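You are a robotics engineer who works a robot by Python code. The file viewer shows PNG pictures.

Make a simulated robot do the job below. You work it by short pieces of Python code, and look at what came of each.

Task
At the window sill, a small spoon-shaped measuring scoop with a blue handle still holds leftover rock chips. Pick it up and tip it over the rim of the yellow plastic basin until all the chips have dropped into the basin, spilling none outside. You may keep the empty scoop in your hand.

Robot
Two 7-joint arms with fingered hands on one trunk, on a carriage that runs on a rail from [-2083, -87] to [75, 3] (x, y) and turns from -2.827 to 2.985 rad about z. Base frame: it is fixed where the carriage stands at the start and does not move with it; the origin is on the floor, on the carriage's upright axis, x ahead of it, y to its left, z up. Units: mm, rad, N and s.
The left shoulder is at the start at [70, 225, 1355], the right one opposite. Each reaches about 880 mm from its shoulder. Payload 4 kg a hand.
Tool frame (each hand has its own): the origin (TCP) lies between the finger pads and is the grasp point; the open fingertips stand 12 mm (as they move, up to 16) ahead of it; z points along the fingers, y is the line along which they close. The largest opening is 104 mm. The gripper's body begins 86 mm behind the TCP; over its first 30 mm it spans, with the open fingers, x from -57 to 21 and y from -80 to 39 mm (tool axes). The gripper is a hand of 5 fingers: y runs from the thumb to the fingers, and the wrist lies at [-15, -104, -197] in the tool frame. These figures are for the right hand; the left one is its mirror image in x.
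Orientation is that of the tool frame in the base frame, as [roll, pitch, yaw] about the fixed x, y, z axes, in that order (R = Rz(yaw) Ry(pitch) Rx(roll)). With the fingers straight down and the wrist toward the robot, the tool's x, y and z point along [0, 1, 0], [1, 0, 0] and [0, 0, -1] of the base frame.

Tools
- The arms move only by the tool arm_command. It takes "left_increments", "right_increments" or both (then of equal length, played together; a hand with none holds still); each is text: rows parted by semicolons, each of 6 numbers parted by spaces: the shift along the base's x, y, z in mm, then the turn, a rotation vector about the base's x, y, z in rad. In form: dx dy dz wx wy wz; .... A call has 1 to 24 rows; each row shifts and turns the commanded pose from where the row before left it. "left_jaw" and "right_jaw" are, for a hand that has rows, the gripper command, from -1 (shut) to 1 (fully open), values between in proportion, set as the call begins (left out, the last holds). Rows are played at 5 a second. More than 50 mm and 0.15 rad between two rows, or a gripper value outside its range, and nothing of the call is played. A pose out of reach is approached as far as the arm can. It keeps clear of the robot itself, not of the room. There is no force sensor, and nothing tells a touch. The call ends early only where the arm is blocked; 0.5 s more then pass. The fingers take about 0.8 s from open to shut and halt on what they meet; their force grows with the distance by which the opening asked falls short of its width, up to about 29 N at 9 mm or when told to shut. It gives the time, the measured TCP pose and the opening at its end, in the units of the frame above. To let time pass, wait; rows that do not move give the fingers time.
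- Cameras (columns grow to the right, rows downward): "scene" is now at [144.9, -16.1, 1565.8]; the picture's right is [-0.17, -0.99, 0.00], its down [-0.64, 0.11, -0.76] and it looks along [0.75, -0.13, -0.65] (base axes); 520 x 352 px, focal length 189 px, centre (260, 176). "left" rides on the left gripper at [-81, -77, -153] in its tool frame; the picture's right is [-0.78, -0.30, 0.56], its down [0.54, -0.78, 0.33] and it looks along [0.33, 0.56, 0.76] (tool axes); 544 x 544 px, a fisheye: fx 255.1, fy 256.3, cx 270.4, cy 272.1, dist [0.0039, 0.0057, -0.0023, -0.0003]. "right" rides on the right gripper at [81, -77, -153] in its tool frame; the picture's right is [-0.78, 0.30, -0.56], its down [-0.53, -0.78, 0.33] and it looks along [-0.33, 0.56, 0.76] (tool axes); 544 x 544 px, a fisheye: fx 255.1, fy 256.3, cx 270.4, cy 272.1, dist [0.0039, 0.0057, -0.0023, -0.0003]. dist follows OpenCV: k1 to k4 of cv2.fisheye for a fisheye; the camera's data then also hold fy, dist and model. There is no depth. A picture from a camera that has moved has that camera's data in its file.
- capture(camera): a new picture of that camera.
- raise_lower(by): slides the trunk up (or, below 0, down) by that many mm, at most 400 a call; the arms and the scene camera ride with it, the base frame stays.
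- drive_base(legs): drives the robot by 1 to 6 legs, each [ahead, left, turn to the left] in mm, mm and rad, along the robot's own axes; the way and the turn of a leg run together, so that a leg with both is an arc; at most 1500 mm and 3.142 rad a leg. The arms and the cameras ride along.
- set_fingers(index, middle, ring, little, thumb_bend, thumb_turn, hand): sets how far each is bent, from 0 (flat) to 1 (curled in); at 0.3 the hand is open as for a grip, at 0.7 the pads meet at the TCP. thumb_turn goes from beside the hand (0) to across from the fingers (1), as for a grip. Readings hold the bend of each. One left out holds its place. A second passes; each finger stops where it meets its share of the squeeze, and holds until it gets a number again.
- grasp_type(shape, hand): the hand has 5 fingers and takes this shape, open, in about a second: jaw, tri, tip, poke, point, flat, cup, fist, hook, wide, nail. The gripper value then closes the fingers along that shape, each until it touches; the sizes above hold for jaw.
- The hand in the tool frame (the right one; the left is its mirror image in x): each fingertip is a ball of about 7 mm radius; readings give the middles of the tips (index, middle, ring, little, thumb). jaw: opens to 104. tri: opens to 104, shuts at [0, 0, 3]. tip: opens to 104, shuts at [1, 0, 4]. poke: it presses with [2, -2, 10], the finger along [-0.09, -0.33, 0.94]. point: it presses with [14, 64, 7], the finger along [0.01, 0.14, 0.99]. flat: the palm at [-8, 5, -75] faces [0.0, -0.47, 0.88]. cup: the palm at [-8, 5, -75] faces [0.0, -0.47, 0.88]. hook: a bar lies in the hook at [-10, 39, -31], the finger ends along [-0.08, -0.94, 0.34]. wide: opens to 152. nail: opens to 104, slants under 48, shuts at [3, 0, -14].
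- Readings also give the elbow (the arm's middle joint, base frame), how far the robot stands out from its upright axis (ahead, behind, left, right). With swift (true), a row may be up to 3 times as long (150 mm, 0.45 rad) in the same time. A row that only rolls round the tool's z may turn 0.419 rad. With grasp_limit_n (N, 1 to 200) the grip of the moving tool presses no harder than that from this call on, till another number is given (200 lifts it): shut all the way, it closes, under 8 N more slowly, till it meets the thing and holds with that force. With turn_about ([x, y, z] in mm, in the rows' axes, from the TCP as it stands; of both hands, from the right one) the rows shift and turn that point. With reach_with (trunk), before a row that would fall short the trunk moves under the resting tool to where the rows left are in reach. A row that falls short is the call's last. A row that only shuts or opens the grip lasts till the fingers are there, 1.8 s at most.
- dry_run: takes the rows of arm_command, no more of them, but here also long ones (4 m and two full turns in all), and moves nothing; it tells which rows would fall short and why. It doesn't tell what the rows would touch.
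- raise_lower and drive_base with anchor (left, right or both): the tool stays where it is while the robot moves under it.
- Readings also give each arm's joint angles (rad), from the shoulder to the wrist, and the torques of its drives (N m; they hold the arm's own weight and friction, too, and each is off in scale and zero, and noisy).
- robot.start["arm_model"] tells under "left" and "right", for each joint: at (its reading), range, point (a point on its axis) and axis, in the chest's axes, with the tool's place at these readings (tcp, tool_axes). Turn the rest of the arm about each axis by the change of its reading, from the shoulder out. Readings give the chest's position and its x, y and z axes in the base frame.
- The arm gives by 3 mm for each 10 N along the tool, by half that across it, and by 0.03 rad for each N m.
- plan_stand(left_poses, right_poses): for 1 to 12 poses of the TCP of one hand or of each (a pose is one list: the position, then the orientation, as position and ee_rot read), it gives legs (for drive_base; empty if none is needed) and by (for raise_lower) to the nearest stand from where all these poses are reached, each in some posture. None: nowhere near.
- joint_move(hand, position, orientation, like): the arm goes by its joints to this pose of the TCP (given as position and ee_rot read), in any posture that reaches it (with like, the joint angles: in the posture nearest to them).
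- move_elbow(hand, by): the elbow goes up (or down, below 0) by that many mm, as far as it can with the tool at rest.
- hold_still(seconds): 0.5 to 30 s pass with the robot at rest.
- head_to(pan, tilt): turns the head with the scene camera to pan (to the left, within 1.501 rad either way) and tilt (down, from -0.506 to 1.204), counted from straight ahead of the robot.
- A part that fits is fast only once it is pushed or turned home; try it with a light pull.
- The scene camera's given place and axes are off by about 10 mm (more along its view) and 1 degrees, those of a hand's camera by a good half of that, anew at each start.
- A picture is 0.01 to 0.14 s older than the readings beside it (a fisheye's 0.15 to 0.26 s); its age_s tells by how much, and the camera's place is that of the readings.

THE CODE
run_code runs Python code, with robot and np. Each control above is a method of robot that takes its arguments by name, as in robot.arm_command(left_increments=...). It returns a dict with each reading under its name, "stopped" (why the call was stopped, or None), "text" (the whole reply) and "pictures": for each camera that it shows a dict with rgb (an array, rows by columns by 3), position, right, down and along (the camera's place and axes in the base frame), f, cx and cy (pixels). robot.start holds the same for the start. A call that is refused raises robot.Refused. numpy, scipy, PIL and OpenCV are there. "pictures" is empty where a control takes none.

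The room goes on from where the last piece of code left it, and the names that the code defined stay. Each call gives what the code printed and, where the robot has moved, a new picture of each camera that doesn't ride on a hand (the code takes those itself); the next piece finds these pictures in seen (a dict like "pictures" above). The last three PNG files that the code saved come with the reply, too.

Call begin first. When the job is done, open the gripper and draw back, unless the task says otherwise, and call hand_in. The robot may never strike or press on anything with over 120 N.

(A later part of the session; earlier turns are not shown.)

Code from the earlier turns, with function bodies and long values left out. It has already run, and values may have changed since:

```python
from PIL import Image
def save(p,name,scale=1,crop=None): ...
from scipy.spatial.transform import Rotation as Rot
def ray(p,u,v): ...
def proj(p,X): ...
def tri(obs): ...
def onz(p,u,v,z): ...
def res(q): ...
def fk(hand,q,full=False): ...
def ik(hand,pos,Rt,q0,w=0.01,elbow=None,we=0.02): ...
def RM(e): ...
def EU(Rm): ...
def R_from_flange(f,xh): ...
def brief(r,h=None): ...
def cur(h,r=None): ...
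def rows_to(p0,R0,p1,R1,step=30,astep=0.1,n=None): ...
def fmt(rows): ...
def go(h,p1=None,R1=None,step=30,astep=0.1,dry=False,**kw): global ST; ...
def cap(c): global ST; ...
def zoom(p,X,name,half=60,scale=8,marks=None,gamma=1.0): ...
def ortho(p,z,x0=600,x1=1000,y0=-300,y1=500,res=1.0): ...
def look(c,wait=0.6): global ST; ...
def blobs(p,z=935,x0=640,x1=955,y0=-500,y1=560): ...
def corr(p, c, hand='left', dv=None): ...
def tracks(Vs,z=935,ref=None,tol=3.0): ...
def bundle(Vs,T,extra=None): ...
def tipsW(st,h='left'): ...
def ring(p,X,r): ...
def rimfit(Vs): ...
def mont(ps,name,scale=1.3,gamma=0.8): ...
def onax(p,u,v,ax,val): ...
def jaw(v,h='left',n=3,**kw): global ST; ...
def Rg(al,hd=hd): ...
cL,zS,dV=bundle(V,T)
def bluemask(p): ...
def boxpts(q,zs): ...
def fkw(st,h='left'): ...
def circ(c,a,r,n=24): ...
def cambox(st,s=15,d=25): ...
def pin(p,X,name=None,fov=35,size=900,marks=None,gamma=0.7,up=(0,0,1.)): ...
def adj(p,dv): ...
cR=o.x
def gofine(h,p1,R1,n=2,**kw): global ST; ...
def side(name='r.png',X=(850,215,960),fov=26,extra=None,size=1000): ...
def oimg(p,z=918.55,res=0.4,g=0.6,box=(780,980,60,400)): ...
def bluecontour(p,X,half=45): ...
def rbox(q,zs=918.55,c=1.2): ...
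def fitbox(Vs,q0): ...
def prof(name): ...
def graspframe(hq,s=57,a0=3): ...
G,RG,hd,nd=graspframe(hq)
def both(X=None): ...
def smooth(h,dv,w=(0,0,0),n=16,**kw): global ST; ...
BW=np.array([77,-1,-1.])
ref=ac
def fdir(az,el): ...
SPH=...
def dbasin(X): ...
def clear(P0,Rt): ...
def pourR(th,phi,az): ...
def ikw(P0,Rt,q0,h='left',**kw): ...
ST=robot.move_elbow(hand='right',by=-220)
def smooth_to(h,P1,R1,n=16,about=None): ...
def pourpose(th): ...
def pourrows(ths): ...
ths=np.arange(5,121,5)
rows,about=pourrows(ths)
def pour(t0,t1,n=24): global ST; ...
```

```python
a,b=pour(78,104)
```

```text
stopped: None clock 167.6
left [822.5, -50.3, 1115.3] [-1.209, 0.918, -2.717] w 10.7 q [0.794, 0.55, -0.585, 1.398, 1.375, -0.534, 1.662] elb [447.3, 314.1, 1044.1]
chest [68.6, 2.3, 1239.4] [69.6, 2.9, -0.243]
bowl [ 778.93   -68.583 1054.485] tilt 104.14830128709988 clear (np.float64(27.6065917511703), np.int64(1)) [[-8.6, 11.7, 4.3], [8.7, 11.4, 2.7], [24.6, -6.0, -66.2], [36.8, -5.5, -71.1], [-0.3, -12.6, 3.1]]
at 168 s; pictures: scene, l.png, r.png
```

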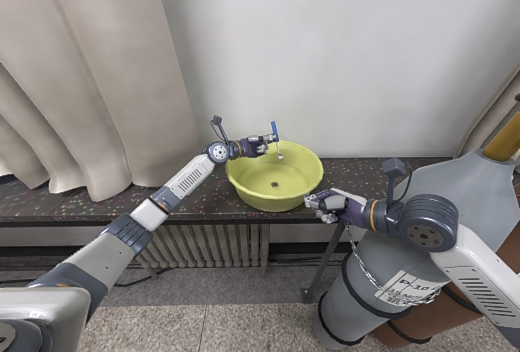

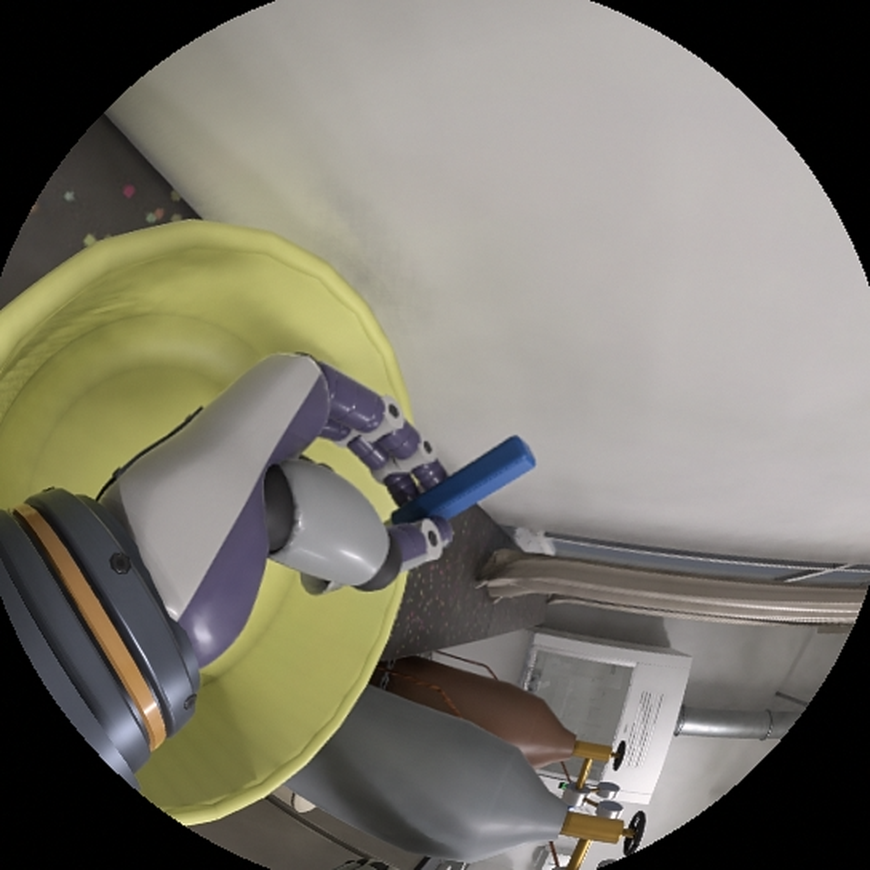

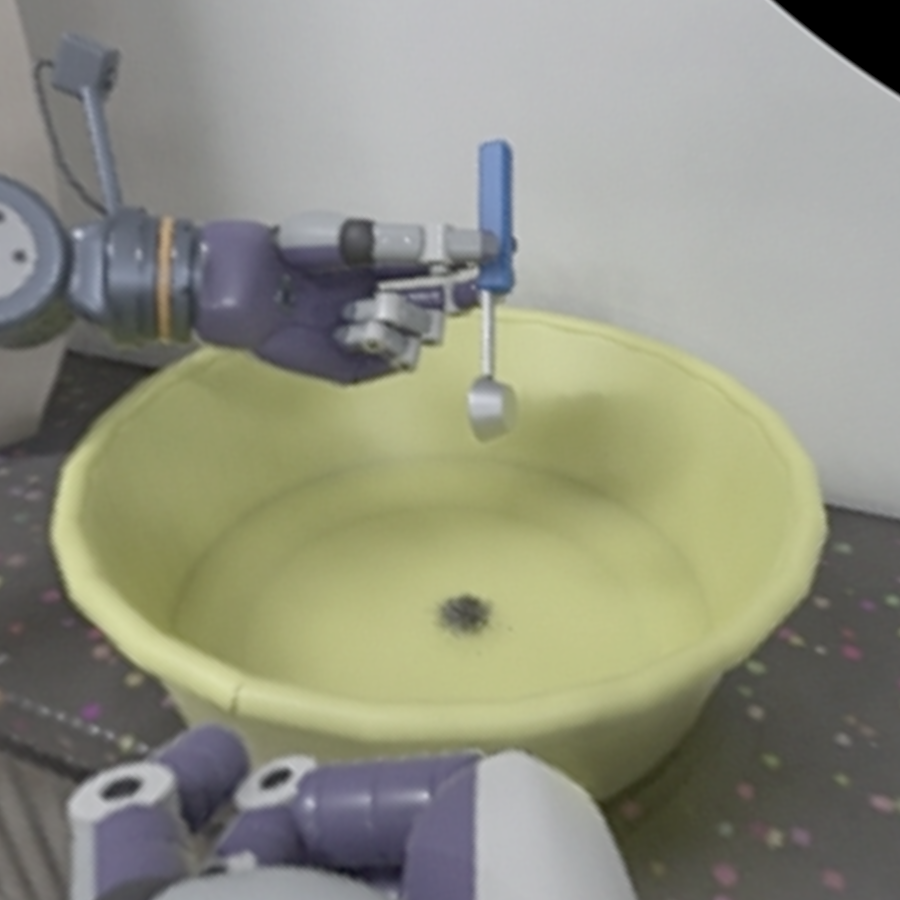

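```python
print([round(clear(pourpose(t)[0]-pourpose(t)[1]@BW,pourpose(t)[1])[0]) for t in (110,120,125,130)])
rows,about=pourrows(np.linspace(104,130,21)[1:])
t=robot.dry_run(left_increments=fmt(rows),turn_about=about)['text']; print(t)
if t.startswith('every row'):
    a,b=pour(104,130,20)
    b=look('right',2.0); _=pin(corr(b,cR,'right'),[778,-50,1030],'r.png',fov=55)
```

```text
[28, 26, 24, 20]
every row is in reach
left fingertips at the last pose, as now bent (base frame): [[833.0, -24.0, 1190.0], [824.0, -33.0, 1179.0], [794.0, 15.0, 1134.0], [787.0, 12.0, 1123.0], [808.0, -22.0, 1196.0]]
stopped: None clock 172.5
left [819.4, -23.9, 1186.4] [-0.658, 0.679, -2.308] w 10.7 q [0.672, 0.401, -0.314, 1.403, 1.794, -0.447, 1.325] elb [425.2, 276.3, 1004.5]
chest [67.5, 1.6, 1238.0] [69.6, 2.9, -0.243]
bowl [ 778.157  -67.236 1137.903] tilt 129.7760576967445 clear (np.float64(21.120029714717774), np.int64(0)) [[-8.6, 11.7, 4.3], [8.7, 11.4, 2.7], [24.6, -6.0, -66.2], [36.8, -5.5, -71.1], [-0.3, -12.6, 3.1]]
at 175 s; pictures: scene, l.png, r.png
```

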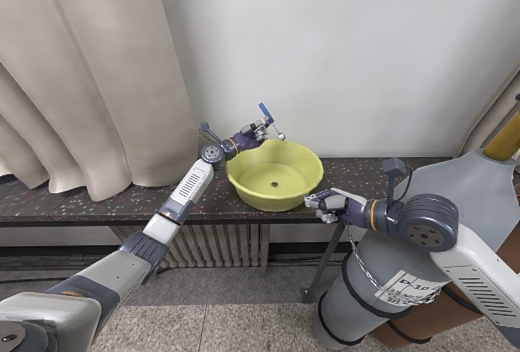

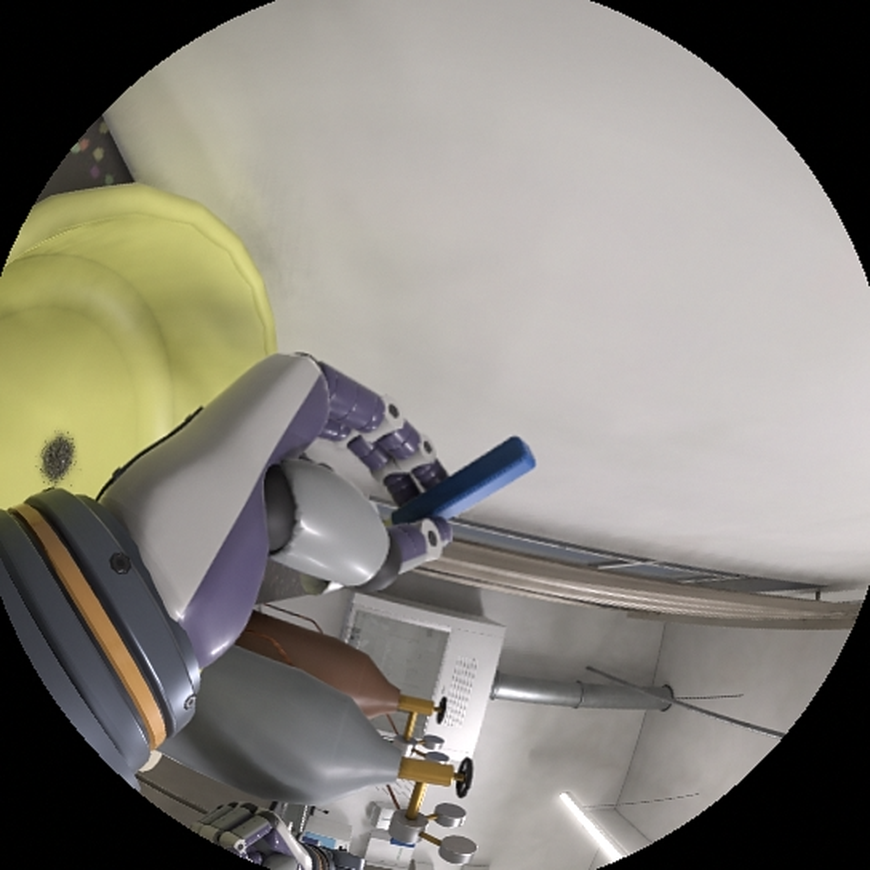

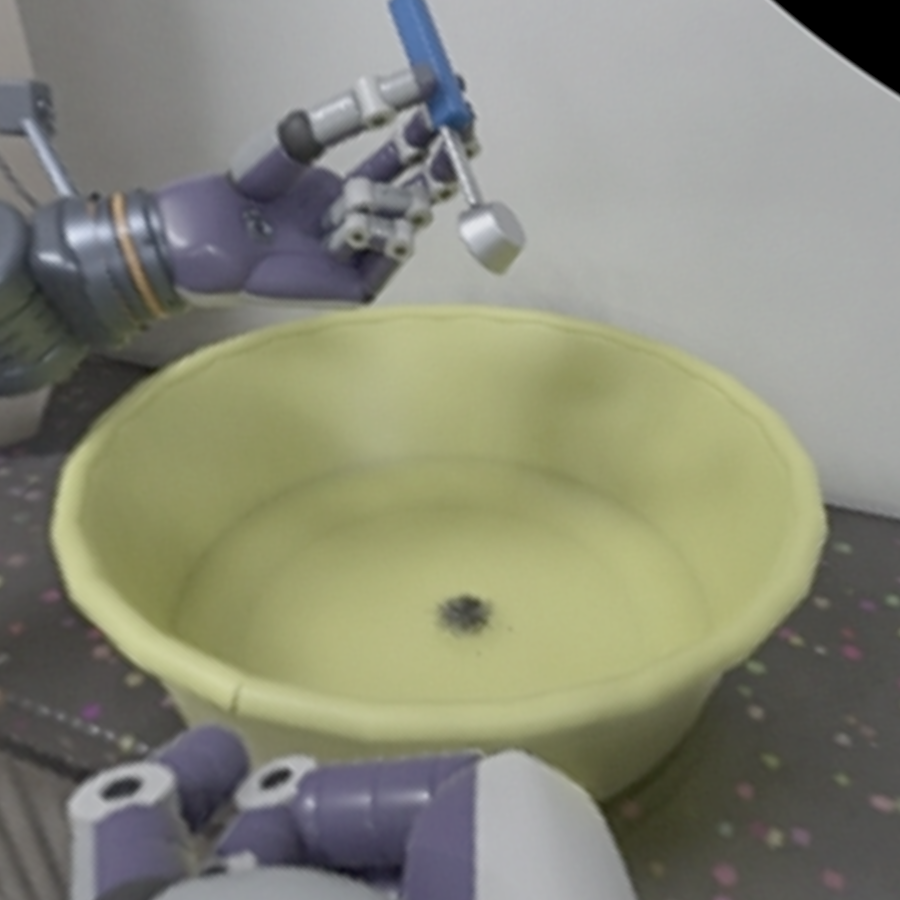

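```python
rng=np.random.default_rng(0)
PR,RR=cur('right'); camR=corr(b,cR,'right')
SPR=SPH[[0,1,2,3,4,5,6,7,8,11,12,14]].copy(); SPR[:,0]*=-1; SPR=np.vstack([SPR,[0,25,-35,22],[0,-5,-25,20]])
def capsule(a_,b_,r,n=6): return np.c_[np.linspace(a_,b_,n),np.full(n,r)]
res_=[]
for it in range(60000):
    dr=rng.uniform([-20,-40,0],[90,40,130])
    cam=camR['position']+dr
    B=rng.uniform([640,-150,1080],[800,30,1280])
    th=rng.uniform(0,110); phi=rng.uniform(-60,120); az=rng.uniform(100,190)
    Rt=pourR(th,phi,az); v=cam-B; dist=np.linalg.norm(v); vt=Rt.T@v/dist
    ang=np.degrees(np.arccos(-vt[2]))
    if ang>33 or dist>300: continue
    P0=B-Rt@BW
    S_=np.c_[P0+SPH[:,:3]@Rt.T,SPH[:,3]]
    if clear(P0,Rt)[0]<35: continue
    oth=np.delete(S_,16,0); t=np.clip((oth[:,:3]-B)@v/dist,0,dist)
    if (np.linalg.norm(oth[:,:3]-B-t[:,None]*v/dist,axis=1)-oth[:,3]).min()<13: continue
    u_,v_=proj(camR,B-dr)[0]
    if np.hypot(u_-270,v_-272)>240 or (v_>190 and u_>230): continue
    SR=np.c_[PR+dr+SPR[:,:3]@RR.T,SPR[:,3]]
    dd=(np.linalg.norm(S_[:,None,:3]-SR[None,:,:3],axis=2)-S_[:,None,3]-SR[None,:,3]).min()
    if dd<50: continue
    res_.append((dist+2*ang,dist,ang,th,phi,az,B,dr,dd))
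res_.sort(key=lambda x:x[0]); print(len(res_))
k=0
for x in res_[:150]:
    _,dist,ang,th,phi,az,B,dr,dd=x; Rt=pourR(th,phi,az)
    q,e,el=ikw(B-Rt@BW,Rt,[1.2,0.6,-1.0,1.5,1.2,-1.0,0.5],w=0.3,elbow=np.array([330,380,-130.]),we=0.01)
    if e<0.5 and abs(q[5])<1.8 and abs(q[6])<2.6 and abs(q[4])<2.6:
        print(round(dist),round(ang),'th',round(th),'phi',round(phi),'az',round(az),B.round(),dr.round(),round(dd),q.round(2),el.round()); k+=1
        if k>12: break
```

```text
678
224 23 th 95 phi 115 az 152 [ 660. -125. 1215.] [6. 8. 3.] 55 [ 1.17  0.44 -1.02  2.12  0.39 -1.74 -1.53] [ 506.  259. 1126.]
282 4 th 83 phi 116 az 165 [ 762.  -88. 1198.] [53. 32.  5.] 65 [ 1.23  0.39 -0.95  1.79  0.49 -1.77 -1.47] [ 514.  241. 1141.]
at 175 s; pictures: none, as the robot has not moved
```

```python
a0_=look('left')
ST=robot.arm_command(left_increments=fmt([[0,0,12,0,0,0],[0,0,-12,0,0,0]]*3+[[0]*6]))
a1_=look('left',1.5); brief(ST,'left')
hp=tri([(corr(a1_,cL),57/1.6,457/1.6),(pin(corr(b,cR,'right'),[778,-50,1030],fov=55),465,613)]); print(hp)
ims=[pin(corr(x,cL),hp[0],fov=22,size=700,gamma=1.0,up=(1,0,0))['rgb'] for x in (a0_,a1_)]
Image.fromarray(np.hstack(ims)).save('m.png')
```

```text
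stopped: None clock 178.4
left [817.7, -22.7, 1187.2] [-0.658, 0.679, -2.306] w 10.9 q [0.681, 0.415, -0.321, 1.422, 1.765, -0.442, 1.375] elb [428.0, 285.7, 1000.2]
chest [68.2, 1.9, 1231.4] [69.6, 2.9, -0.243]
(array([779.391, -58.174, 924.475]), [0.4, 0.4])
at 178 s; pictures: scene, m.png
```

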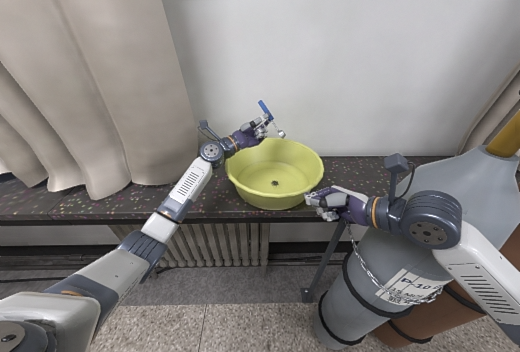

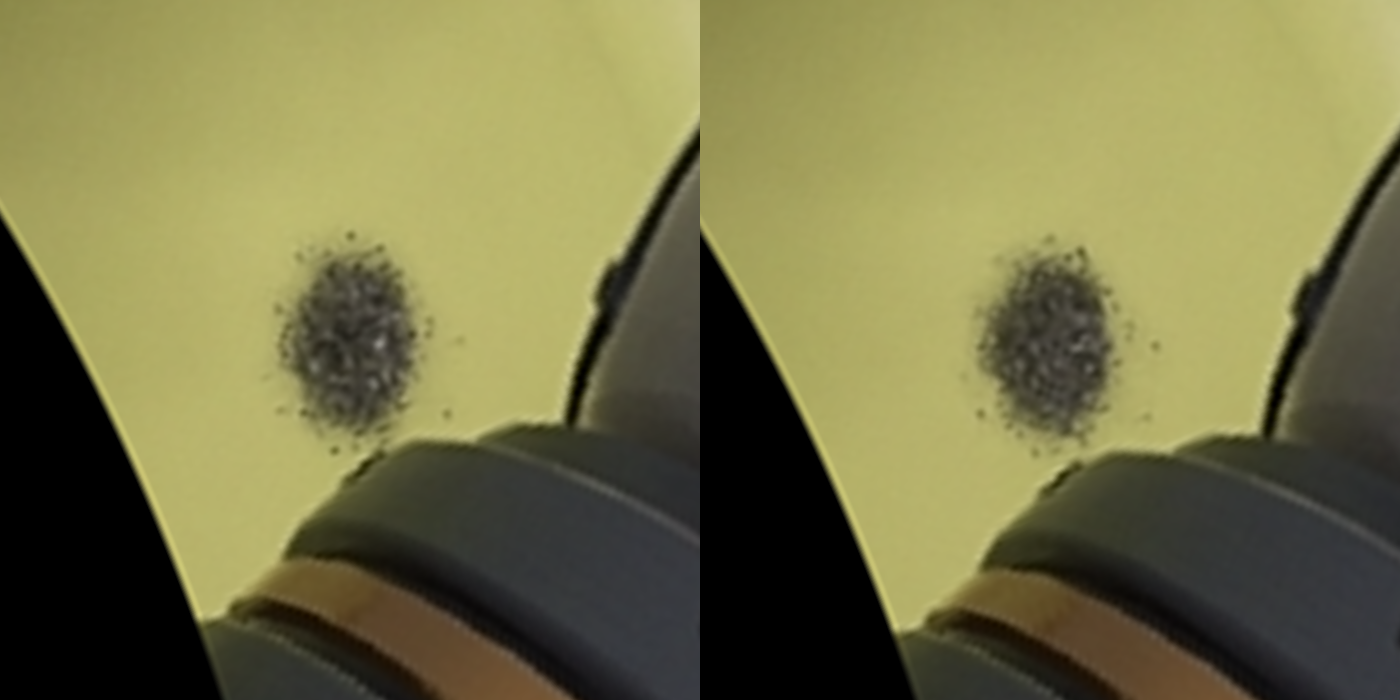

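```python
def pathrows(poses):
    P0,R0=cur('left'); about=R0@BW; B=P0+about; rows=[]
    for B1,R1_ in poses:
        rows.append(np.r_[B1-B,Rot.from_matrix(R1_@R0.T).as_rotvec()]); B,R0=B1,R1_
    return rows,[float(x) for x in about]
def armgap(B,Rt):
    PR,RR=cur('right'); S_=np.c_[B-Rt@BW+SPH[:,:3]@Rt.T,SPH[:,3]]; SR=np.c_[PR+SPR[:,:3]@RR.T,SPR[:,3]]
    return (np.linalg.norm(S_[:,None,:3]-SR[None,:,:3],axis=2)-S_[:,None,3]-SR[None,:,3]).min()
from scipy.spatial.transform import Slerp
def interp(B1,R1_,n):
    P0,R0=cur('left'); B0=P0+R0@BW; sl=Slerp([0,1],Rot.from_matrix([R0,R1_]))
    return [(B0+(np.array(B1)-B0)*s,sl(s).as_matrix()) for s in np.linspace(0,1,n+1)[1:]]
def runpath(poses,dry=False):
    global ST
    cb=min(clear(B-Rt@BW,Rt)[0] for B,Rt in poses); ca=min(armgap(B,Rt) for B,Rt in poses)
    rows,about=pathrows(poses); t=robot.dry_run(left_increments=fmt(rows),turn_about=about)['text']
    print('basin',round(cb),'arms',round(ca),'maxrot',round(max(np.linalg.norm(r[3:]) for r in rows),3),t.split('\n')[0])
    if not dry and t.startswith('every') and cb>18 and ca>45:
        ST=robot.arm_command(left_increments=fmt(rows),turn_about=about); brief(ST,'left'); return True
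ok=runpath(interp([778,-65,1140],pourR(65,35,122),14))
ok=ok and runpath(interp([778,-55,1130],pourR(0,35,180),18))
if ok: runpath(interp([695,-110,1210],pourR(88,115,157),24),dry=True)
```

```text
basin 39 arms 221 maxrot 0.081 every row is in reach
stopped: None clock 181.6
left [826.7, -87.8, 1196.3] [-2.309, 0.835, 2.715] w 8.3 q [1.377, 0.475, -0.911, 1.307, 1.021, -1.229, 1.97] elb [517.6, 267.6, 1183.0]
chest [68.1, 1.4, 1231.1] [69.5, 3.0, -0.243]
basin 73 arms 123 maxrot 0.09 every row is in reach
stopped: None clock 185.6
left [742.7, -121.0, 1129.9] [3.087, 0.009, 1.072] w 8.3 q [1.55, 0.38, -1.267, 1.389, 1.038, -1.323, 0.731] elb [530.1, 230.5, 1231.9]
chest [68.0, 2.3, 1233.6] [69.6, 2.9, -0.243]
basin 33 arms 55 maxrot 0.101 every row is in reach
at 186 s; pictures: scene
```

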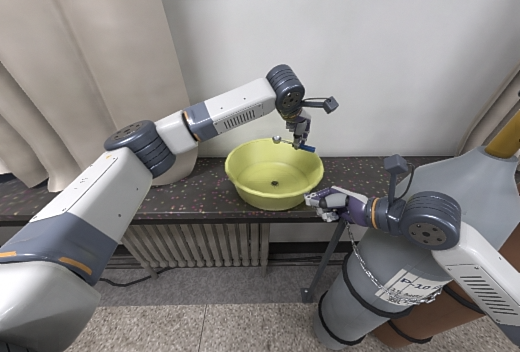

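```python
runpath(interp([778,-55,1175],pourR(0,35,180),5))
if runpath(interp([705,-105,1215],pourR(88,115,157),24)):
    b=look('right'); P0,Rt=cur('left')
    q1=pin(corr(b,cR,'right'),P0+Rt@BW,fov=16,size=750,gamma=0.9); q2=pin(corr(b,cR,'right'),P0+Rt@BW,fov=60,size=750,gamma=0.9)
    Image.fromarray(np.hstack([q1['rgb'],q2['rgb']])).save('m.png')
```

```text
basin 83 arms 126 maxrot 0.002 every row is in reach
stopped: None clock 187.0
left [742.5, -124.2, 1174.1] [3.093, 0.004, 1.072] w 9.0 q [1.618, 0.346, -1.23, 1.332, 1.082, -1.389, 0.688] elb [527.9, 219.6, 1252.6]
chest [68.1, 1.9, 1233.6] [69.5, 2.9, -0.243]
basin 58 arms 57 maxrot 0.101 every row is in reach
stopped: None clock 192.3
left [697.1, -33.7, 1181.2] [-1.656, -0.431, -1.464] w 9.1 q [1.925, 0.579, -1.773, 1.997, 0.913, -1.33, -1.045] elb [499.8, 302.6, 1332.4]
chest [67.8, 2.8, 1232.5] [69.5, 2.9, -0.243]
at 193 s; pictures: scene, m.png
```

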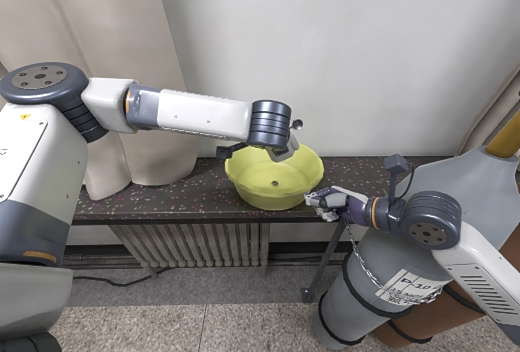

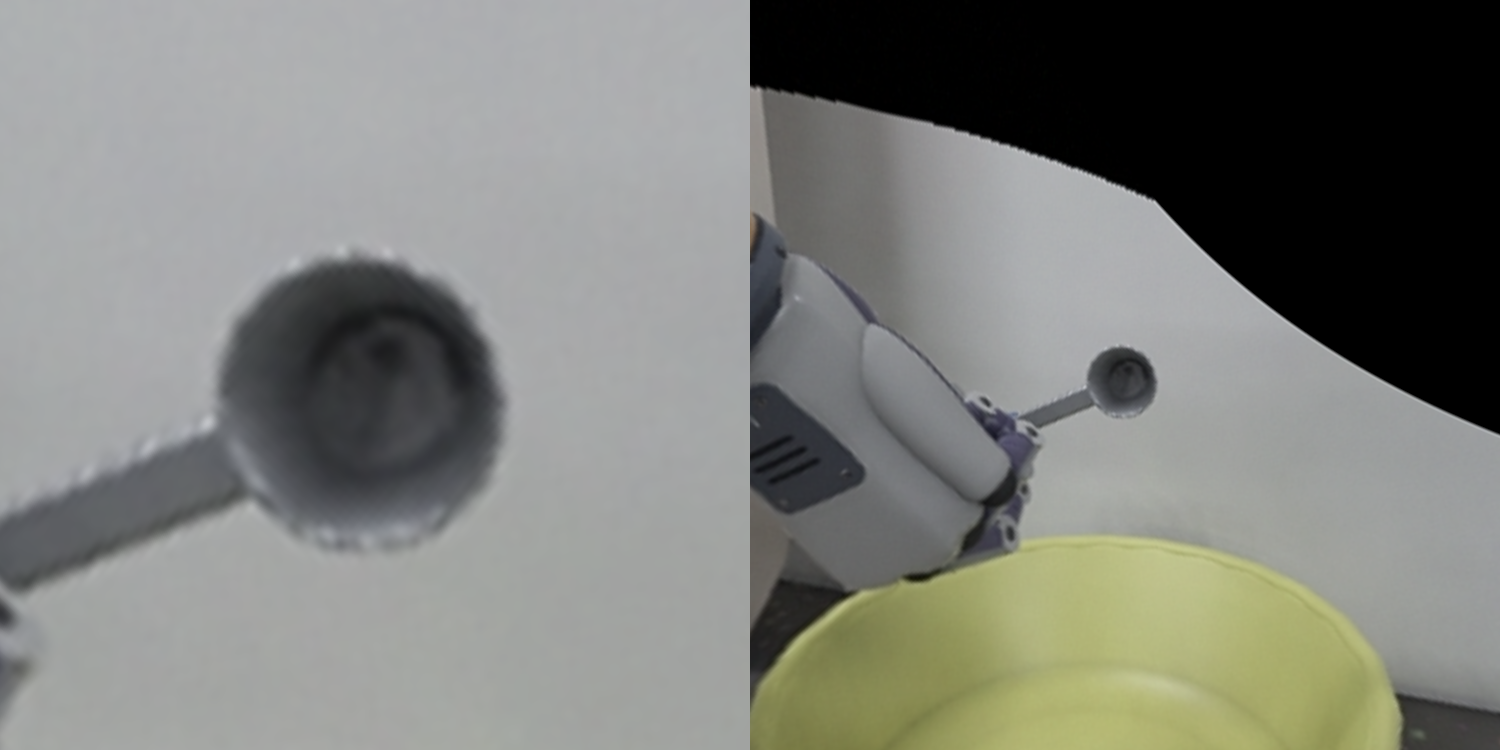

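```python
runpath(interp([778,-55,1175],pourR(0,35,180),24))
runpath(interp([770,170,1150],Rot.from_rotvec([0,0,-0.37]).as_matrix()@RG,16))
F1=look('left'); save(F1,'l.png',2)
print(rimfit([corr(F1,cL),corr(cap('right'),cR,'right')]))
runpath(interp([590,230,1250],Rot.from_rotvec([0,0,-0.6]).as_matrix()@RG,14))
F2=look('right',1.0); save(F2,'r.png',1.6); brief(ST)
```

```text
basin 57 arms 58 maxrot 0.101 every row is in reach
stopped: None clock 198.1
left [741.0, -122.9, 1177.4] [3.089, 0.004, 1.066] w 10.0 q [1.625, 0.351, -1.236, 1.337, 1.089, -1.386, 0.688] elb [529.7, 222.4, 1257.0]
chest [67.8, 2.8, 1233.5] [69.6, 2.9, -0.243]
basin 81 arms 140 maxrot 0.031 every row is in reach
stopped: None clock 201.8
left [770.4, 94.0, 1146.8] [3.086, -0.001, 1.565] w 10.0 q [1.567, 0.791, -1.243, 1.609, 0.984, -1.515, 0.972] elb [488.8, 367.4, 1234.0]
chest [69.3, 2.0, 1229.9] [69.6, 2.9, -0.243]
(array([ 770.85 ,  -48.37 , 1037.33 ,  175.674]), np.float64(0.8932509092267082))
basin 85 arms 231 maxrot 0.016 every row is in reach
stopped: None clock 205.6
left [575.3, 153.2, 1246.9] [3.091, 0.004, 1.344] w 10.0 q [1.73, 1.138, -0.995, 2.162, 1.429, -1.763, 0.962] elb [414.4, 460.1, 1269.4]
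chest [67.3, 1.9, 1232.2] [69.5, 2.9, -0.243]
stopped: None clock 206.6
left [574.5, 153.1, 1247.5] [3.093, 0.005, 1.343] w 10.0 q [1.73, 1.136, -0.995, 2.161, 1.429, -1.763, 0.962] elb [414.4, 460.1, 1269.4]
right [504.2, -102.6, 1095.1] [-2.491, -1.041, 0.867] w 0.2 q [0.71, 0.707, -0.691, 2.229, 1.154, -1.054, 1.587] elb [214.2, -481.5, 1039.3]
chest [67.6, 1.8, 1232.2] [69.6, 2.9, -0.243]
at 207 s; pictures: scene, l.png, r.png
```

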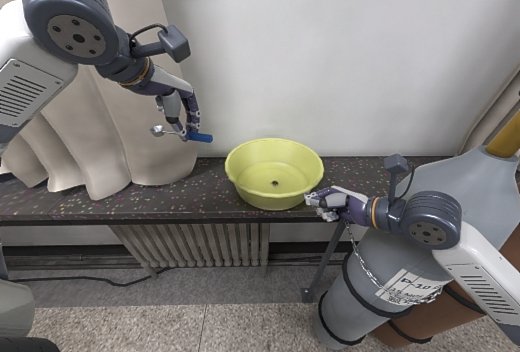

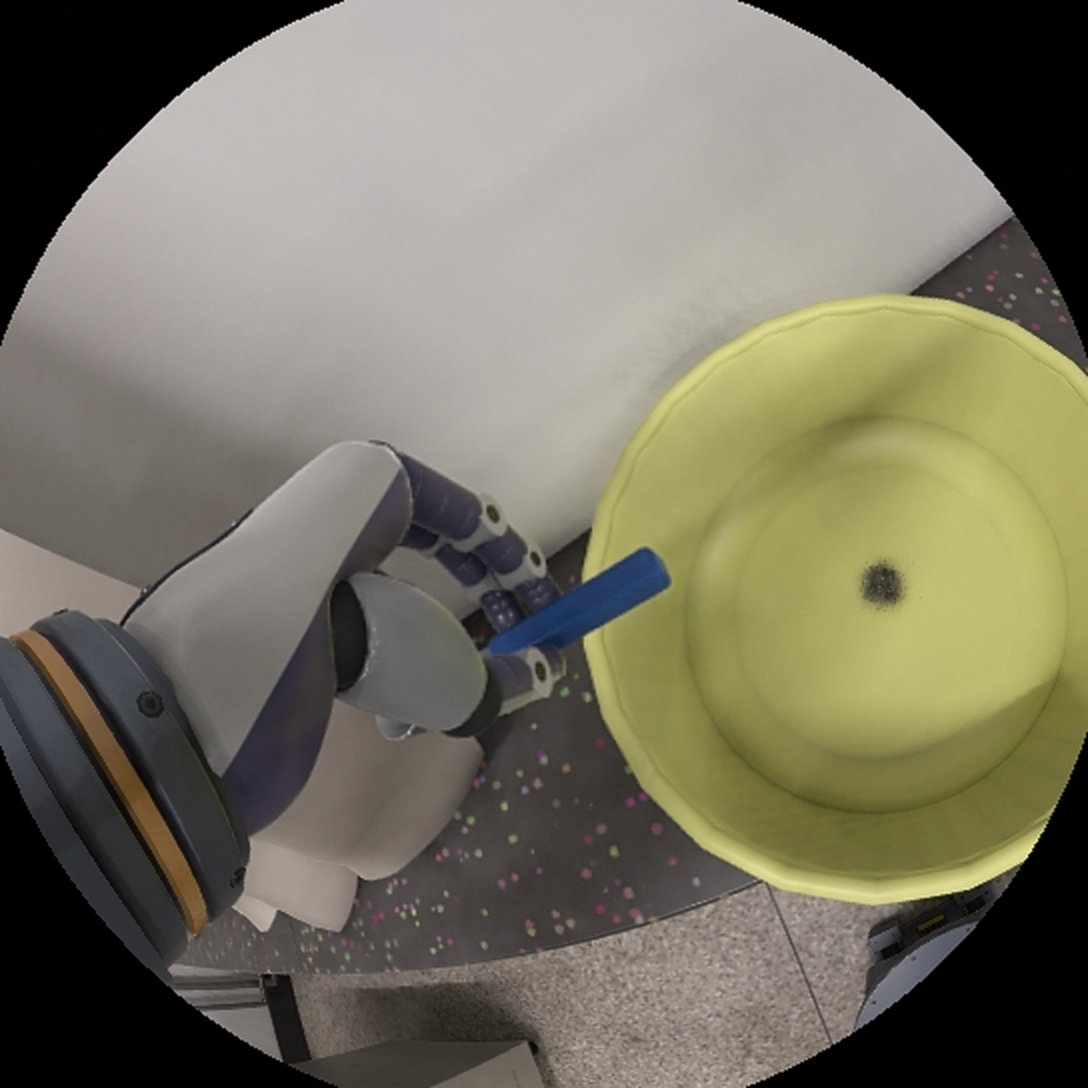

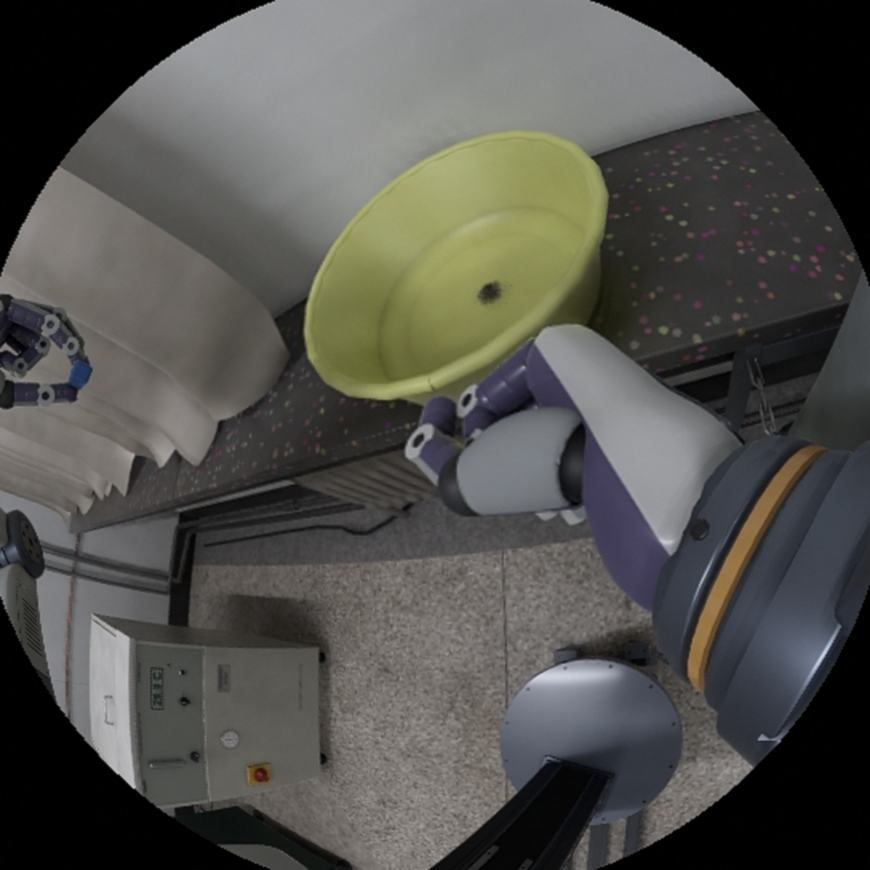

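```python
ST=robot.drive_base(legs=[[-115,-34,0]]); brief(ST)
f1=look('left'); w1=ST['left_grip_width']; f2=look('left',5.0); print(w1,ST['left_grip_width'],ST['left_fingertips'])
ims=[np.asarray(Image.fromarray(np.asarray(x['rgb']).astype(np.uint8)).crop((170,230,360,400)).resize((570,510),Image.BICUBIC)) for x in (ref,f1,f2)]
Image.fromarray(np.hstack(ims)).save('m.png')
```

```text
stopped: None clock 208.2
left [453.3, 149.6, 1248.5] [3.092, 0.003, 1.346] w 10.0 q [1.731, 1.136, -0.995, 2.161, 1.431, -1.765, 0.962] elb [289.7, 456.3, 1268.1]
right [381.9, -105.6, 1096.4] [-2.493, -1.044, 0.869] w 0.2 q [0.71, 0.707, -0.691, 2.229, 1.154, -1.054, 1.587] elb [94.2, -484.1, 1042.1]
chest [-54.5, -2.2, 1232.5] [-51.8, -0.0, -0.242]
10.0 9.5 [[-9.6, 11.8, 4.5], [9.0, 11.4, 3.6], [25.1, -4.3, -66.0], [36.8, -5.5, -71.1], [0.2, -13.1, 3.4]]
at 214 s; pictures: scene, m.png
```

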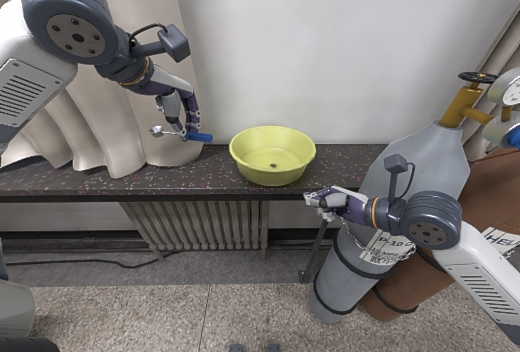

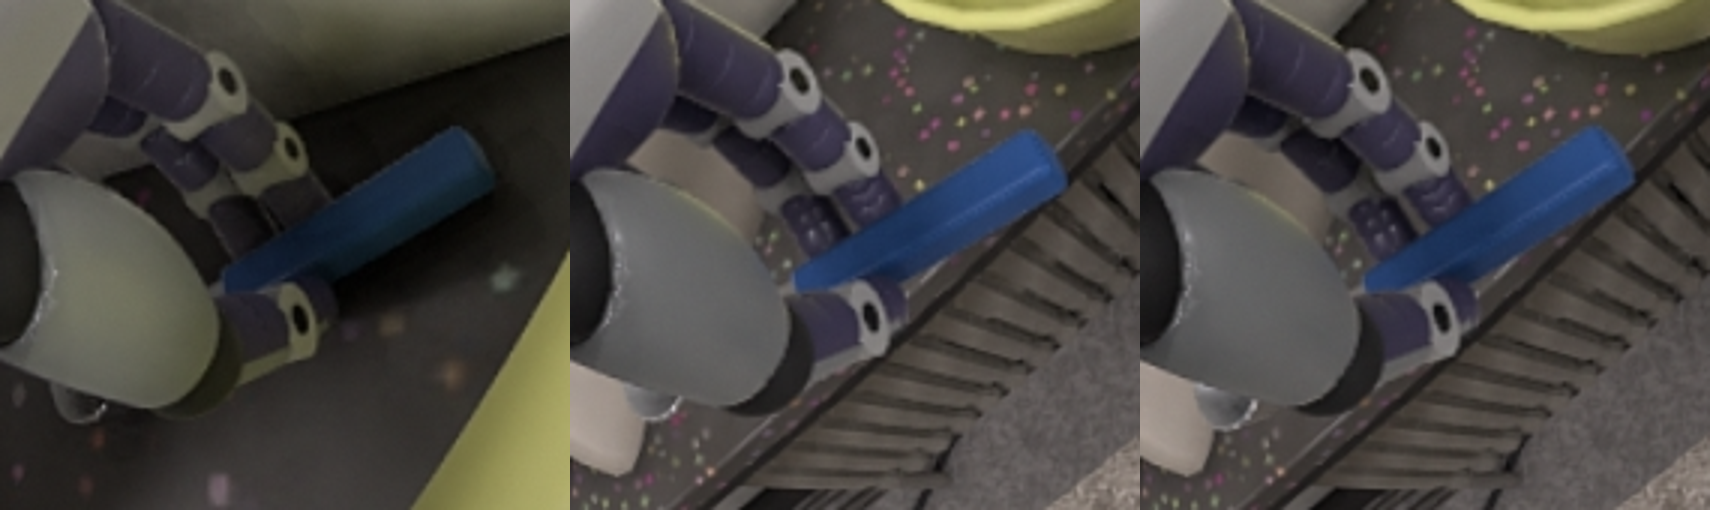

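Request:
hand_in()

```text
Handed in.
```

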